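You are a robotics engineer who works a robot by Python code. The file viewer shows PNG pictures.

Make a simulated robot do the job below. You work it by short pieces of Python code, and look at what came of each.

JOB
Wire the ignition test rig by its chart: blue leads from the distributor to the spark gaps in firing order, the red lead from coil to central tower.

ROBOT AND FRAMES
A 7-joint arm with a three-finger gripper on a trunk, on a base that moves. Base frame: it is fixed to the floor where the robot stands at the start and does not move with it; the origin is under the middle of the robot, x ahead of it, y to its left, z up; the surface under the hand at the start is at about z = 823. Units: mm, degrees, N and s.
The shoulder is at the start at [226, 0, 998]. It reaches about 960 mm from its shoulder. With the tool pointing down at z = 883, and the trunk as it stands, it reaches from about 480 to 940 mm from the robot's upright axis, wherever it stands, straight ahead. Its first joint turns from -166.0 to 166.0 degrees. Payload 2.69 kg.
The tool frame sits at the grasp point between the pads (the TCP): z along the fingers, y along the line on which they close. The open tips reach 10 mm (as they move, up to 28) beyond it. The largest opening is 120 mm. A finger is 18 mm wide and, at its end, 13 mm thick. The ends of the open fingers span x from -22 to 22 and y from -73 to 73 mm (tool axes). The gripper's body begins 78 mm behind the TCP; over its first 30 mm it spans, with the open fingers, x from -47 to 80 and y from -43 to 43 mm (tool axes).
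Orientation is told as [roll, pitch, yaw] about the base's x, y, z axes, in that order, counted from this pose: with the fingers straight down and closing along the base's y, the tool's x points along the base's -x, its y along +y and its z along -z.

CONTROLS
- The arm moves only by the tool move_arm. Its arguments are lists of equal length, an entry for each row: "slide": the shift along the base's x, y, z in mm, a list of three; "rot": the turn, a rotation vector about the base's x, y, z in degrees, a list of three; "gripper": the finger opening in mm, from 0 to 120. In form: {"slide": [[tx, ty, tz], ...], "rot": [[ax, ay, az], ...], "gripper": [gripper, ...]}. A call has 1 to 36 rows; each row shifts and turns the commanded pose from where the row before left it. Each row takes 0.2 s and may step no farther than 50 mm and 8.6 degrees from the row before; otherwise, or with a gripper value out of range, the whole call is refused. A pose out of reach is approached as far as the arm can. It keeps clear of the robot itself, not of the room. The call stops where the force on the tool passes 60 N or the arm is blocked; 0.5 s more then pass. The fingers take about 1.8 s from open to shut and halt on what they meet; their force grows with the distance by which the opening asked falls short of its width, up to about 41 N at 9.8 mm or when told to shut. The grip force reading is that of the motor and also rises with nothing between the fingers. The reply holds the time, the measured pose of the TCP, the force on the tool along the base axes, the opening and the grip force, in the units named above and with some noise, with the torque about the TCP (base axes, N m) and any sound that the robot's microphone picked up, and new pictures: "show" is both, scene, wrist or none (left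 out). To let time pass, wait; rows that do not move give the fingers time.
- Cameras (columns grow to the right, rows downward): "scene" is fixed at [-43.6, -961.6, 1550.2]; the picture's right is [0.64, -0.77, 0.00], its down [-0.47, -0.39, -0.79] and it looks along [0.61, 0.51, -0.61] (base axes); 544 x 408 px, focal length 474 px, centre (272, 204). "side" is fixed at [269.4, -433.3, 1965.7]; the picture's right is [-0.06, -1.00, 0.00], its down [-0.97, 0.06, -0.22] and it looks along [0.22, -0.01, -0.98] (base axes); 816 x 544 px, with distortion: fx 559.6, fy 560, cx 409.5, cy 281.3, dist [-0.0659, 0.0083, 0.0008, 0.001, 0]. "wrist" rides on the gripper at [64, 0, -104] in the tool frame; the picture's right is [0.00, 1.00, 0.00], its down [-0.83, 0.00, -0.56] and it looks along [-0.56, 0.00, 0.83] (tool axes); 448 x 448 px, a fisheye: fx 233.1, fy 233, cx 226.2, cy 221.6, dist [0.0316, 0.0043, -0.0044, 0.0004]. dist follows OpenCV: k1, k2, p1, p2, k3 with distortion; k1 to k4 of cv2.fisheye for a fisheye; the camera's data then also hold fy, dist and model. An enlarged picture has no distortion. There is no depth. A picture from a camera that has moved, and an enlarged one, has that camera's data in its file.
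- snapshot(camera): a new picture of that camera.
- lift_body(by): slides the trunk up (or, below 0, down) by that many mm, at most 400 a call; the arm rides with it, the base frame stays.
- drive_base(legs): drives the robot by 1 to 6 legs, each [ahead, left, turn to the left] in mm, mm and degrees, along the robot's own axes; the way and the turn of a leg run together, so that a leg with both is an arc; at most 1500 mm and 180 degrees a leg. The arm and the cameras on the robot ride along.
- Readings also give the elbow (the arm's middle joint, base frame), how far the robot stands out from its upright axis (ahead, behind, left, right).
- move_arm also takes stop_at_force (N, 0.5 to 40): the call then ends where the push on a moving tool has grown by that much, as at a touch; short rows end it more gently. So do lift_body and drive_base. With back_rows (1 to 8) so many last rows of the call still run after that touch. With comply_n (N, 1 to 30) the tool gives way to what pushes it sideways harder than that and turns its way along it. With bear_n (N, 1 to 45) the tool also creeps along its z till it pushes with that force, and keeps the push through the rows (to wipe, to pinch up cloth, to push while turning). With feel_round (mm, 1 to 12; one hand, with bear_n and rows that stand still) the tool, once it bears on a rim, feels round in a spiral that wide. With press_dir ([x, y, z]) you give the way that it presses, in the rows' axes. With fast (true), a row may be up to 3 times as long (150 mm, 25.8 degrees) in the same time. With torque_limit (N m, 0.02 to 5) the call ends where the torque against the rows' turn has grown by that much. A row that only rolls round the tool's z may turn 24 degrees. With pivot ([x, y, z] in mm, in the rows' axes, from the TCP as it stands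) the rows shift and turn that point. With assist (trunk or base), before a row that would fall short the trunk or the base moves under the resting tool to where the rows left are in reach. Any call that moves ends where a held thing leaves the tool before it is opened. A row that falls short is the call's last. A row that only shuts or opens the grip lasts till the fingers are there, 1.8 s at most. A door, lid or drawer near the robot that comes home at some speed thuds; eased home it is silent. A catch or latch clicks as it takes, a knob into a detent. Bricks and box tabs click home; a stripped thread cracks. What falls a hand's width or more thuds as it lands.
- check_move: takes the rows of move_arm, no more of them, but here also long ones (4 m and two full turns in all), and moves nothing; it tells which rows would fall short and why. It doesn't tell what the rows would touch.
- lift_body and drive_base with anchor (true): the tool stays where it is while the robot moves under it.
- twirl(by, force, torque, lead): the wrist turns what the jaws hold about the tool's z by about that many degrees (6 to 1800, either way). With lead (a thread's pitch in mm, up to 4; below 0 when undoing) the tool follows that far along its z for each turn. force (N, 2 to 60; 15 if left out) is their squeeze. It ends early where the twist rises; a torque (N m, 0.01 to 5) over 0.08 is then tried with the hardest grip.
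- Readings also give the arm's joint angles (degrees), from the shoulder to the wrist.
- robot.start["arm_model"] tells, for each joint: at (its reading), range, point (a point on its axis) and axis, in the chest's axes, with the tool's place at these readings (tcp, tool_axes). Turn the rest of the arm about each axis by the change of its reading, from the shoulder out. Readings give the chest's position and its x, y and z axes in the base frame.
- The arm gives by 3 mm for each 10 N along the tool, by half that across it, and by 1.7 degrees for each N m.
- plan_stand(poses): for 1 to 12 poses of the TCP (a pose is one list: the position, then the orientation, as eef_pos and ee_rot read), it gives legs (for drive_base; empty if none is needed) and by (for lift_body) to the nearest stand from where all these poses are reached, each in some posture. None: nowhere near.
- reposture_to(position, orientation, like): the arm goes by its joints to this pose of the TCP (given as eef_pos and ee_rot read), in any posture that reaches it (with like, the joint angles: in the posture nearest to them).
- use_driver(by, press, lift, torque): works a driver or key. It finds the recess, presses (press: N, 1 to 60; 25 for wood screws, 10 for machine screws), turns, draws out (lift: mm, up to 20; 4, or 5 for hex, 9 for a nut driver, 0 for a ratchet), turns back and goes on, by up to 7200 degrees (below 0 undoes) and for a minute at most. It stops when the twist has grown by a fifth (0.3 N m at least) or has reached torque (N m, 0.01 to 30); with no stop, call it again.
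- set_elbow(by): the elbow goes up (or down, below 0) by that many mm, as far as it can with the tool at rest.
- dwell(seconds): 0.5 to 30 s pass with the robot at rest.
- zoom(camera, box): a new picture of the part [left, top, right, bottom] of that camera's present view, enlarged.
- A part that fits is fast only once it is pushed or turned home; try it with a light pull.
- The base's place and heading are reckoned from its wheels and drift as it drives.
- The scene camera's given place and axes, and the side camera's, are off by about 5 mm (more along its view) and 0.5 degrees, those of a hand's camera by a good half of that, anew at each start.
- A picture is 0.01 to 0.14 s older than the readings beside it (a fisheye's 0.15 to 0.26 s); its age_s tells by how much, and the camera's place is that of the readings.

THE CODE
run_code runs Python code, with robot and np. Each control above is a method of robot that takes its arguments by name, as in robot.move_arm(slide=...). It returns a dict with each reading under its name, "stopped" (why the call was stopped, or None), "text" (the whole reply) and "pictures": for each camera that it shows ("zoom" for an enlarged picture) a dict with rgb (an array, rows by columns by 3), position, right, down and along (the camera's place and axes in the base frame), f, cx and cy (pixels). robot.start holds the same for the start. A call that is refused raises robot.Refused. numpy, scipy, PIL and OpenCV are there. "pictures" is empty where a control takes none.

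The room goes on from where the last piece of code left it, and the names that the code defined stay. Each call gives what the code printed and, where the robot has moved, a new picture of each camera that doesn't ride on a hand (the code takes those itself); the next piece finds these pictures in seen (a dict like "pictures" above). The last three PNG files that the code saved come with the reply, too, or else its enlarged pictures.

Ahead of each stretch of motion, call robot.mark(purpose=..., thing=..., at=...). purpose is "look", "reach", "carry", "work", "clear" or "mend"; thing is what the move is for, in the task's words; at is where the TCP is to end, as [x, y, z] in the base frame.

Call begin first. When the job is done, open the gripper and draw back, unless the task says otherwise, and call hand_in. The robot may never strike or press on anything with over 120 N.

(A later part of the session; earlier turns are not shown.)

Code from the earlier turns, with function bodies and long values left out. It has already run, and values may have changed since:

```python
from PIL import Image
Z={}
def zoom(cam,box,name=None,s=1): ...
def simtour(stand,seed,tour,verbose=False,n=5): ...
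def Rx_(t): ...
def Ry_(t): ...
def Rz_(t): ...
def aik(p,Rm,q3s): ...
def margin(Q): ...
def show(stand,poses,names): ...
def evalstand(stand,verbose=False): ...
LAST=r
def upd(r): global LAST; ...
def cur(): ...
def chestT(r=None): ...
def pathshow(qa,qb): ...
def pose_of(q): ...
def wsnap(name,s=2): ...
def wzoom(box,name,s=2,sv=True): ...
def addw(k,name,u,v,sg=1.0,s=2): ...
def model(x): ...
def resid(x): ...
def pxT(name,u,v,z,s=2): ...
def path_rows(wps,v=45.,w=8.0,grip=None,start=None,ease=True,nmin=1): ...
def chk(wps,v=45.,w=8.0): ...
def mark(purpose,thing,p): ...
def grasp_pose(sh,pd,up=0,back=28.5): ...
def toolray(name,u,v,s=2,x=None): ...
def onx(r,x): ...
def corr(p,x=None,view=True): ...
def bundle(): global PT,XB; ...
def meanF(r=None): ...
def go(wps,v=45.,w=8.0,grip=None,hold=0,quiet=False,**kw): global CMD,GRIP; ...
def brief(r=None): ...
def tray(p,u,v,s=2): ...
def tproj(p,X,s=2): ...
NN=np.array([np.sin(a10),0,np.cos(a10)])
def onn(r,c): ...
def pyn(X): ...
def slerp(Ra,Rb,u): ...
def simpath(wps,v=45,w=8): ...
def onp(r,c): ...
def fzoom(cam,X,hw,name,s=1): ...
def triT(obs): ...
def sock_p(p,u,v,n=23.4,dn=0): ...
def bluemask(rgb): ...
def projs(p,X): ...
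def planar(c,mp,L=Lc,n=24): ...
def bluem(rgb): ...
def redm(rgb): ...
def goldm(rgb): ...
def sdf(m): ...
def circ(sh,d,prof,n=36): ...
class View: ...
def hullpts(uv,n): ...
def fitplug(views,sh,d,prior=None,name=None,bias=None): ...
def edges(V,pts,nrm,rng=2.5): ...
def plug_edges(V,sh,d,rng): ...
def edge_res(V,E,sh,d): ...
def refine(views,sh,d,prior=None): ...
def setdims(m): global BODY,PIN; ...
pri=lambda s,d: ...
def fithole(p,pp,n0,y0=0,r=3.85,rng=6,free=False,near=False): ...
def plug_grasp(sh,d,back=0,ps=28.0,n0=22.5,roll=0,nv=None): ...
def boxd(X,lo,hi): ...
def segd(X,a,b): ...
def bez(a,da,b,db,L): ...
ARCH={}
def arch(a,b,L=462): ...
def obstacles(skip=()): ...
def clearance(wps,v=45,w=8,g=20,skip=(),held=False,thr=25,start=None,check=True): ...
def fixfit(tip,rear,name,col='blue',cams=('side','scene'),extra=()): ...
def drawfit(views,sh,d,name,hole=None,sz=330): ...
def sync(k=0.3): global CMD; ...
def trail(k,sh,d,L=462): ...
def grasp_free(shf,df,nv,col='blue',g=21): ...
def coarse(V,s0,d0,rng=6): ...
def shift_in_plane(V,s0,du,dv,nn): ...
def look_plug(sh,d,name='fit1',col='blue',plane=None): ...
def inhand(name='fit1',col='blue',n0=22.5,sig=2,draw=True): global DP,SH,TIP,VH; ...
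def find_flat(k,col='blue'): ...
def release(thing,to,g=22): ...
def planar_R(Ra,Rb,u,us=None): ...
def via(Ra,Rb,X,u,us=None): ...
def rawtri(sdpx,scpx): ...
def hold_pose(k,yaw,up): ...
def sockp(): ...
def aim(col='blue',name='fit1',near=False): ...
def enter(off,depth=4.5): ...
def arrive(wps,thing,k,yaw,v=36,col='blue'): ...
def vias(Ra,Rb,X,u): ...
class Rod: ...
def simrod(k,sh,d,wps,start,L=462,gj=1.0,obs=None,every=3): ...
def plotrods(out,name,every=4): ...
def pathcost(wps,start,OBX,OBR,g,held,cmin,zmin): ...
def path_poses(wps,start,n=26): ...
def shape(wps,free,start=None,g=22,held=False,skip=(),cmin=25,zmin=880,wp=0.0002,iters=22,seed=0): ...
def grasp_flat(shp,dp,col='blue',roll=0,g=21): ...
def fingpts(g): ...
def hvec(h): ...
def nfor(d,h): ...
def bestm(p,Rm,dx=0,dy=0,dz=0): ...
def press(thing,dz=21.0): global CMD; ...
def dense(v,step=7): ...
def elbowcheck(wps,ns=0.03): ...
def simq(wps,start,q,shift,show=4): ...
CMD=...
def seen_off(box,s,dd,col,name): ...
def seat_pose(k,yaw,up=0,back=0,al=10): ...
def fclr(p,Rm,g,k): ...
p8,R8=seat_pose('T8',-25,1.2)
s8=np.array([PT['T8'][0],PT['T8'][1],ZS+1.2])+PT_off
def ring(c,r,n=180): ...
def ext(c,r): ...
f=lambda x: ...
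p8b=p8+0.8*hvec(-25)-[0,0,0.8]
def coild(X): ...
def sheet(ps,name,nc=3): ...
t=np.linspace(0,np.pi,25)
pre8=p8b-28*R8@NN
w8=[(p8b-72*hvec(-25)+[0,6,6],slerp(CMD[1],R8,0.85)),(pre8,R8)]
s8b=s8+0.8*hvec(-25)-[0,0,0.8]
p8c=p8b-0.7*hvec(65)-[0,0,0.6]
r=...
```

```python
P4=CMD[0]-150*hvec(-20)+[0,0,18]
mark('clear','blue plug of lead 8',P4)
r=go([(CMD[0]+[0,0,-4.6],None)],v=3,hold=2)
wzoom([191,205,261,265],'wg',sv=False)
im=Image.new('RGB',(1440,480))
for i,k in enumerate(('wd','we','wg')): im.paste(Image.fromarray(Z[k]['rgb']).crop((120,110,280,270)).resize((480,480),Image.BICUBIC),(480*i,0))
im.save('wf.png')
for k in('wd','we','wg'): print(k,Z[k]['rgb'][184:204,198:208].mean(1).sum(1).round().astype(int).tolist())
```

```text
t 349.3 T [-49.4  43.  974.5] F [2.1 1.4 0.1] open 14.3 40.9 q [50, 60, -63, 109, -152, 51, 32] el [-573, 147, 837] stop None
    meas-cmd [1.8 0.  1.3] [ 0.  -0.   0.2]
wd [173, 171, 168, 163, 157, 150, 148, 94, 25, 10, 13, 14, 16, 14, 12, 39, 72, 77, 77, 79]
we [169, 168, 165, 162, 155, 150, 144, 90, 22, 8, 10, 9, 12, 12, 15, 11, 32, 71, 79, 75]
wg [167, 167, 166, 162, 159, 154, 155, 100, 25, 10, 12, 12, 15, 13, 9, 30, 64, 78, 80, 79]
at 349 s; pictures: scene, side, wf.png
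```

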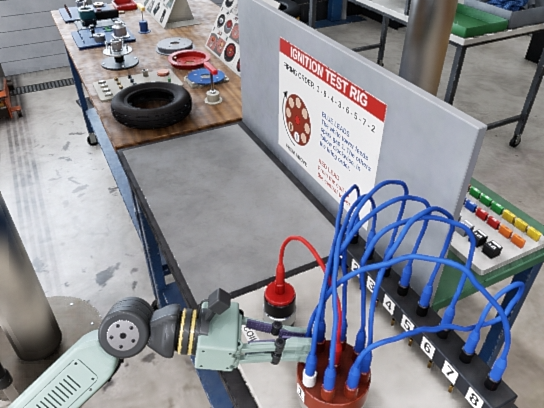

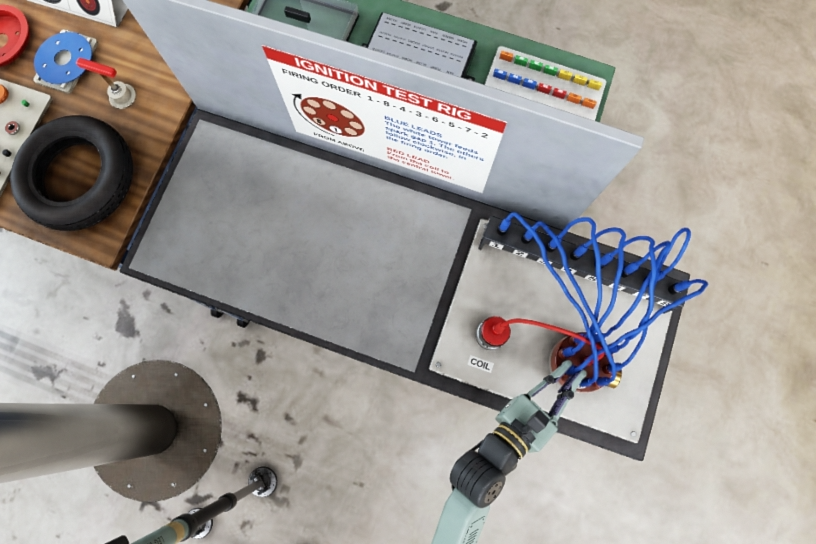

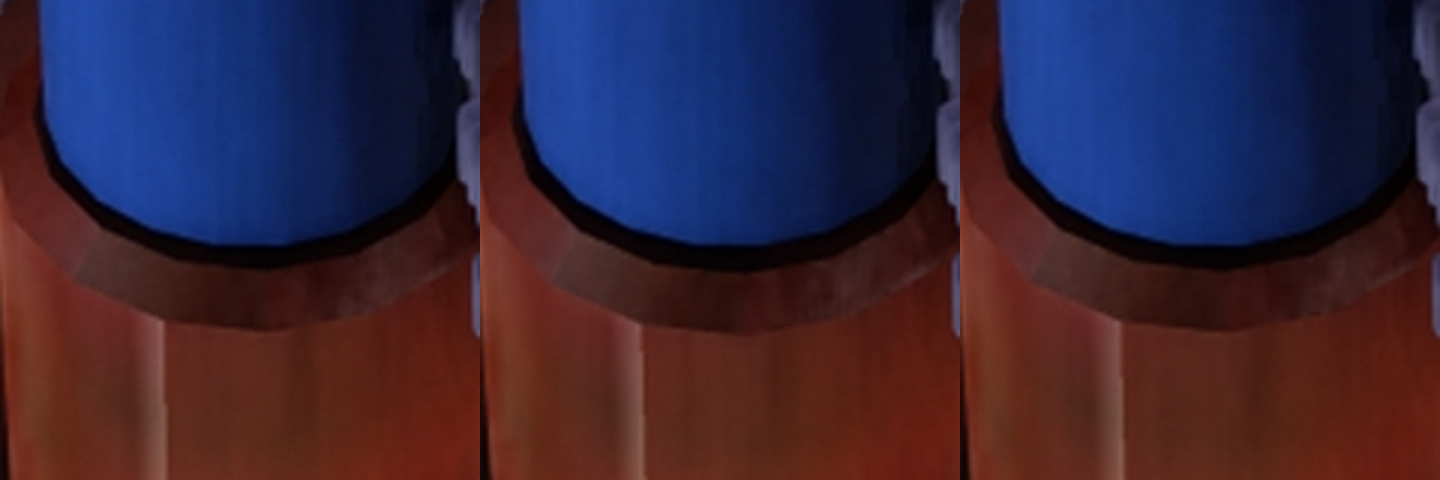

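```python
for k in('wf','wi','wg'): print(k,Z[k]['rgb'][172:204,198:208].mean(1).sum(1).round().astype(int).tolist())
im=Image.new('RGB',(1440,480))
for i,k in enumerate(('wf','wi','wg')): im.paste(Image.fromarray(Z[k]['rgb']).crop((110,100,290,280)).resize((480,480),Image.BICUBIC),(480*i,0))
im.save('wf.png')
print([k for k in Z])
```

```text
wf [164, 158, 147, 142, 125, 62, 18, 52, 109, 113, 110, 109, 112, 113, 113, 113, 112, 111, 112, 113, 111, 111, 111, 112, 111, 112, 107, 118, 135, 138, 141, 142]
wi [184, 182, 178, 171, 160, 138, 67, 14, 12, 13, 16, 18, 20, 19, 20, 58, 99, 104, 97, 94, 92, 92, 90, 89, 86, 89, 91, 90, 90, 89, 88, 88]
wg [181, 181, 179, 178, 178, 177, 176, 172, 173, 173, 174, 172, 167, 167, 166, 162, 159, 154, 155, 100, 25, 10, 12, 12, 15, 13, 9, 30, 64, 78, 80, 79]
['ends_r', 'ends_l', 'ends_sc', 'dist_sc', 'dist_sd', 'gap_sc1', 'gap_sc2', 'gap_sd', 'fing2', 'fing1', 'plug_sd', 'hand_sc', 'hand_sd', 'base_sd', 'w1a', 'w1b', 'w1c', 'w1', 'w2a', 'w2b', 'w2', 'w3a', 'w4a', 'w5a', 'w5b', 'f6_sd', 'f6_sc', 'h_sd', 'h_sc', 'w6b', 'w7b', 'w8b', 'w9b', 'c_sd', 'c_sc', 'wl', 'wh', 'wk', 'we', 'f_sd', 'f_sc', 'l_sd', 'l_sc', 'b_sd', 'b_sc', 'za', 'zb', 'fa', 'fb', 'fc', 'wd', 'wf', 'wg', 'wi', 'wm', 'q']
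at 349 s; pictures: wf.png
```

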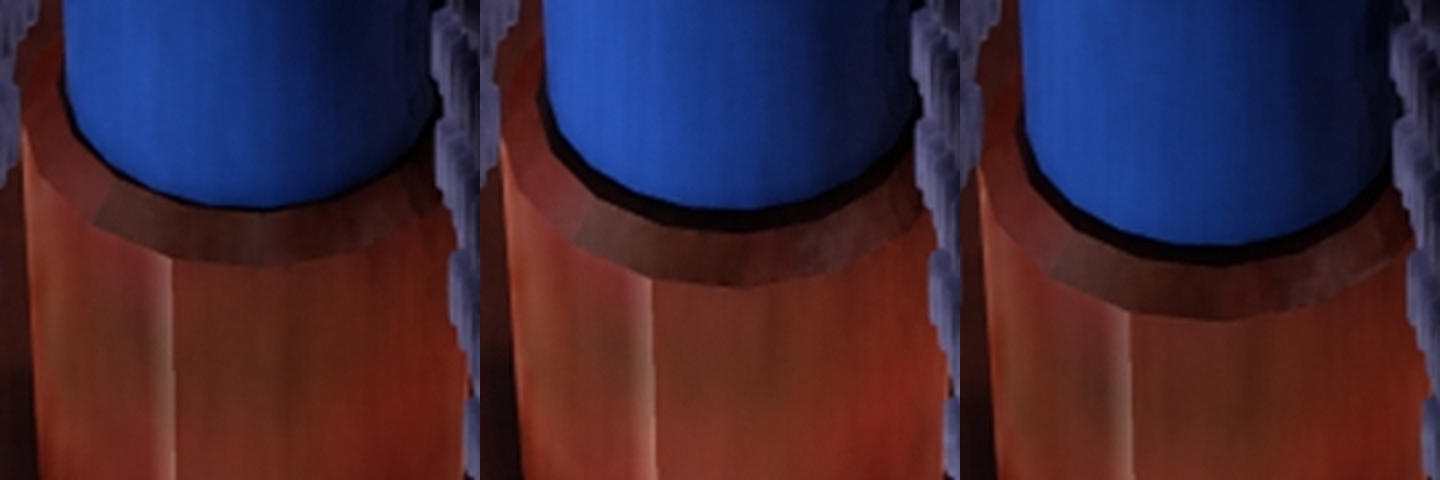

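```python
A=Image.open('fa.png');B=Image.open('fb.png');im=Image.new('RGB',(1440,960))
for i,(S,b) in enumerate([(A,(660,770,800,896)),(A,(490,690,630,816)),(A,(900,620,1020,728)),(B,(0,660,110,760)),(B,(676,200,796,308)),(B,(1032,220,1152,328))]):
    im.paste(S.crop(b).resize((480,436),Image.BICUBIC),(480*(i%3),480*(i//3)))
im.save('fd.png')
a=np.array(A.convert('RGB')).astype(int)
print('T8',a[832:852,718:728].mean(1).sum(1).round().astype(int).tolist())
print('T4',a[744:764,556:566].mean(1).sum(1).round().astype(int).tolist())
print('T6',a[628:648,682:692].mean(1).sum(1).round().astype(int).tolist())
```

```text
T8 [360, 358, 356, 356, 360, 275, 138, 58, 51, 96, 169, 263, 326, 335, 329, 330, 328, 327, 327, 326]
T4 [292, 290, 286, 282, 276, 276, 263, 214, 113, 47, 97, 189, 253, 261, 258, 260, 261, 264, 265, 266]
T6 [142, 141, 137, 136, 139, 141, 95, 28, 10, 37, 139, 304, 369, 336, 337, 340, 339, 342, 341, 352]
at 349 s; pictures: fd.png
```

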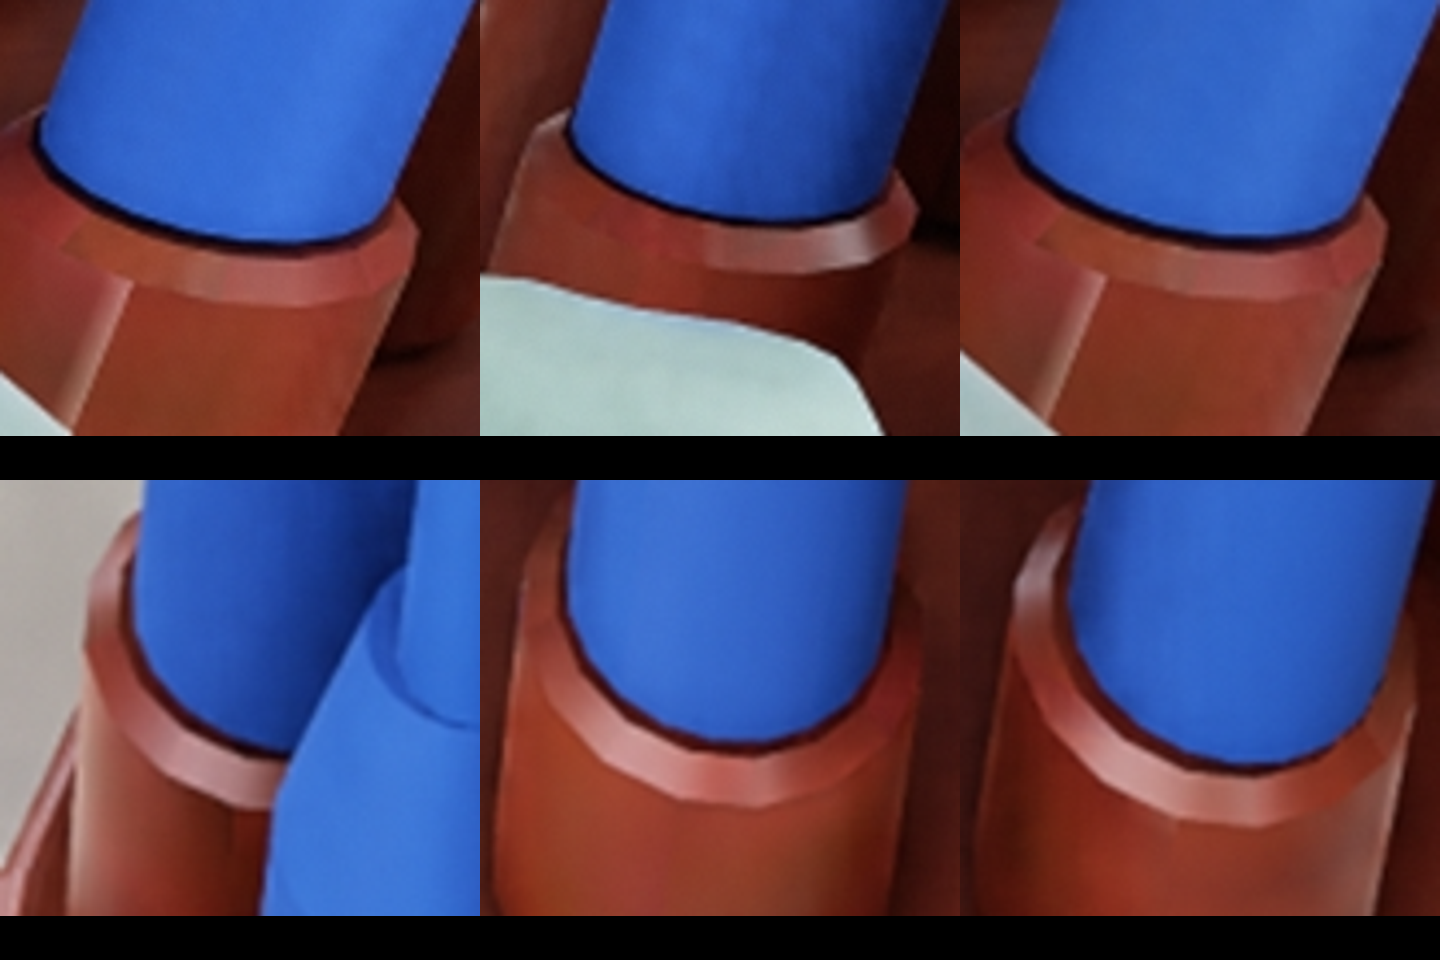

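```python
go([(CMD[0]+[0.6,0,0.4],None)],grip=19.8,hold=1)
P4=CMD[0]-150*hvec(-22)+[0,0,15]
w=[(CMD[0]-36*hvec(-25)+[0,0,1],None),(P4,None)]
clearance(w,v=26,g=20,skip=('a8','plugT8'))
mark('clear','blue plug of lead 8',P4)
r=go(w,v=26,grip=lambda u:19.8 if u<0.3 else 24+70*(u-0.3)/0.7,hold=3)
p=robot.snapshot(camera='wrist')['pictures']['wrist'];Image.fromarray(p['rgb']).resize((896,896)).save('wa.png')
wzoom([180,115,270,205],'wl',2)
zoom('scene',[245,170,544,408],'fc',2)
```

```text
t 350.3 T [-50.5  41.8 972.6] F [ 0.5 -0.3  0.3] open 19.4 0.1 q [50, 60, -63, 109, -152, 51, 32] el [-573, 147, 837] stop None
    meas-cmd [ 0.1 -1.1 -1. ] [-0.  -0.1  0.1]
clear [('T8', (-1, 'fing', 0.0)), ('plugT1', (3, 'fing', 0.0)), ('T1', (4, 'fing', 0.0)), ('plugT4', (6, 'fing', 0.0)), ('a4', (9, 'fing', 0.0)), ('T4', (12, 'fing', 0.0)), ('a1', (21, 'fing', 0.0)), ('plugTC', (24, 'fing', 0.0))] ik 0.0 11 [  70.   54.  -65.  135. -145.   62.   31.]
7 rows: every row is in reach
t 352.4 T [-189.6   98.6  989.1] F [-0.2  0.5  0.2] open 94.4 0.1 q [70, 54, -64, 135, -145, 62, 31] el [-676, 173, 800] stop None
    meas-cmd [ 0.  -0.6  0.5] [ 0.   0.2 -0.1]
at 352 s; pictures: scene, side, wa.png, wl.png, fc.png
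```

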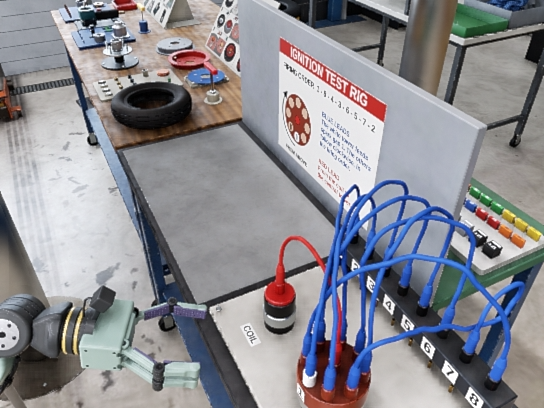

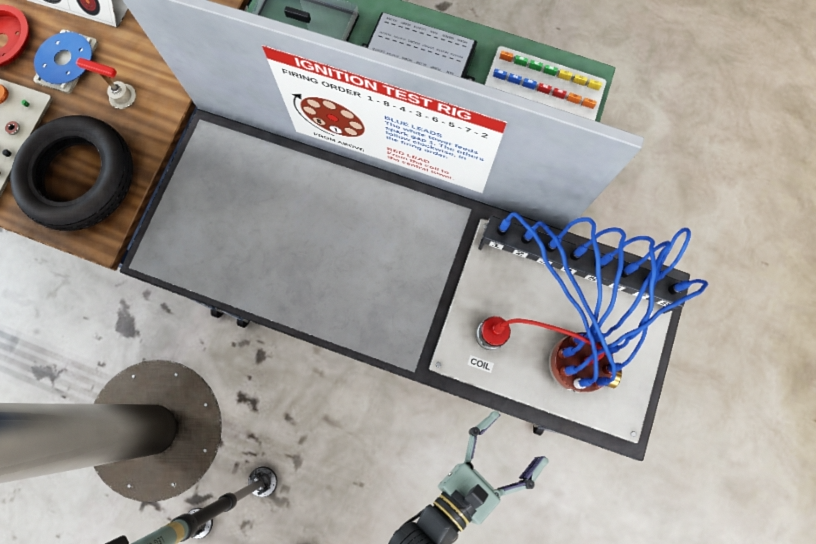

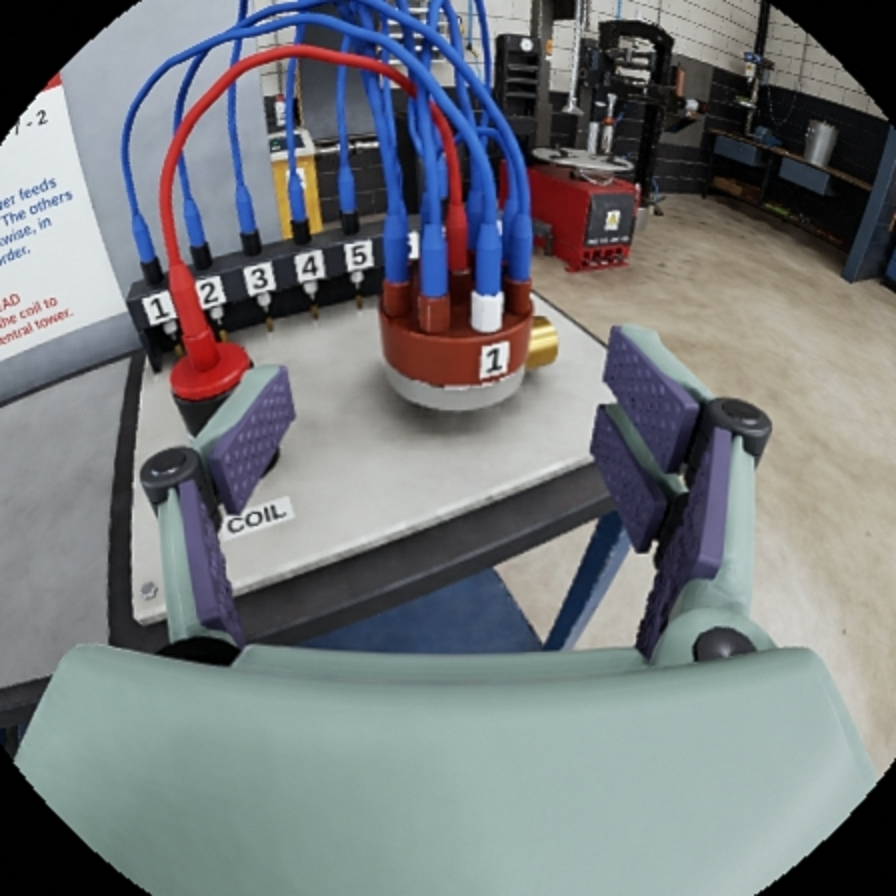

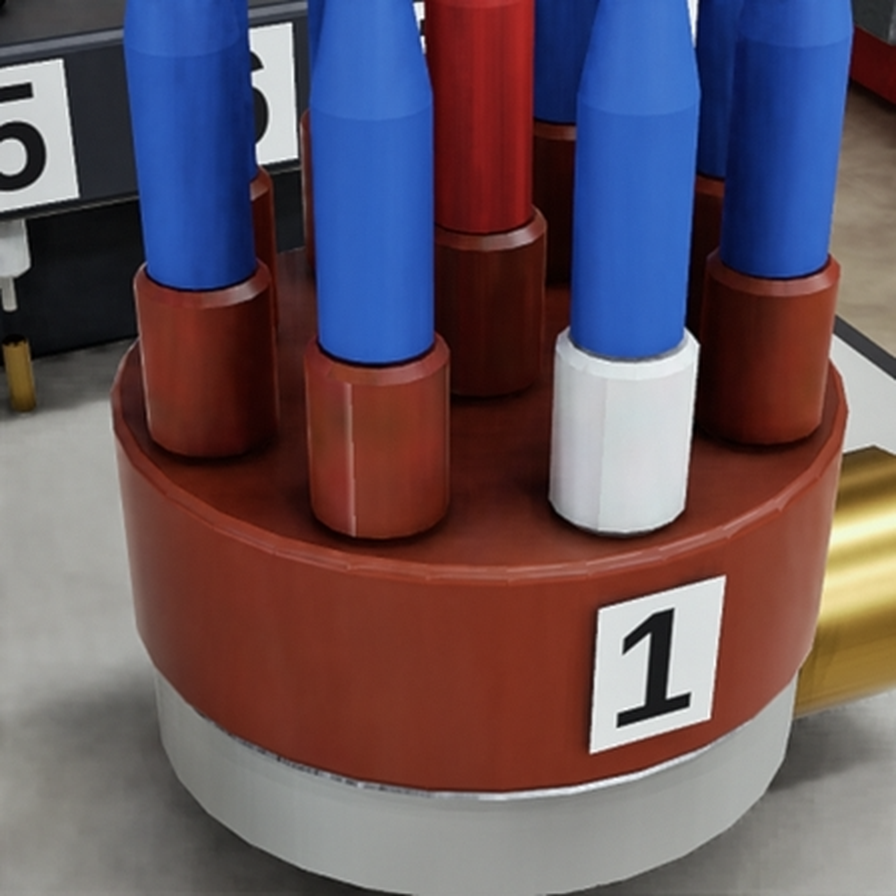

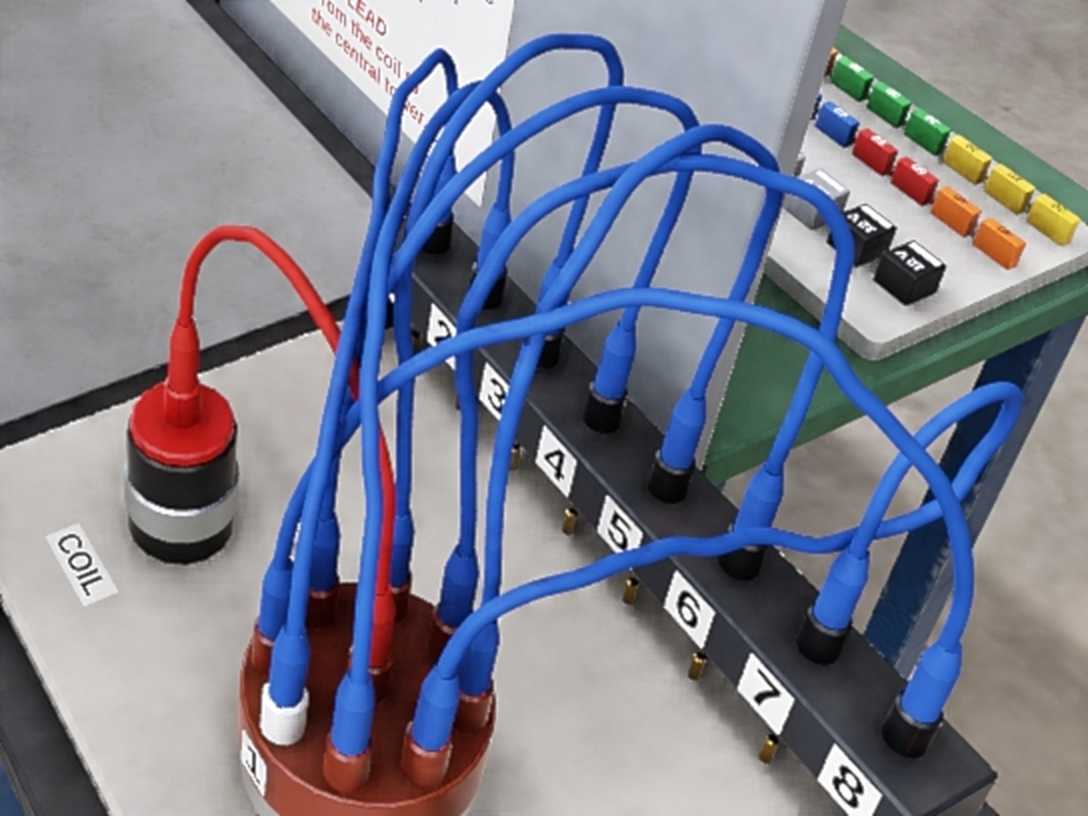

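Request:
hand_in()

```text
Handed in.
```

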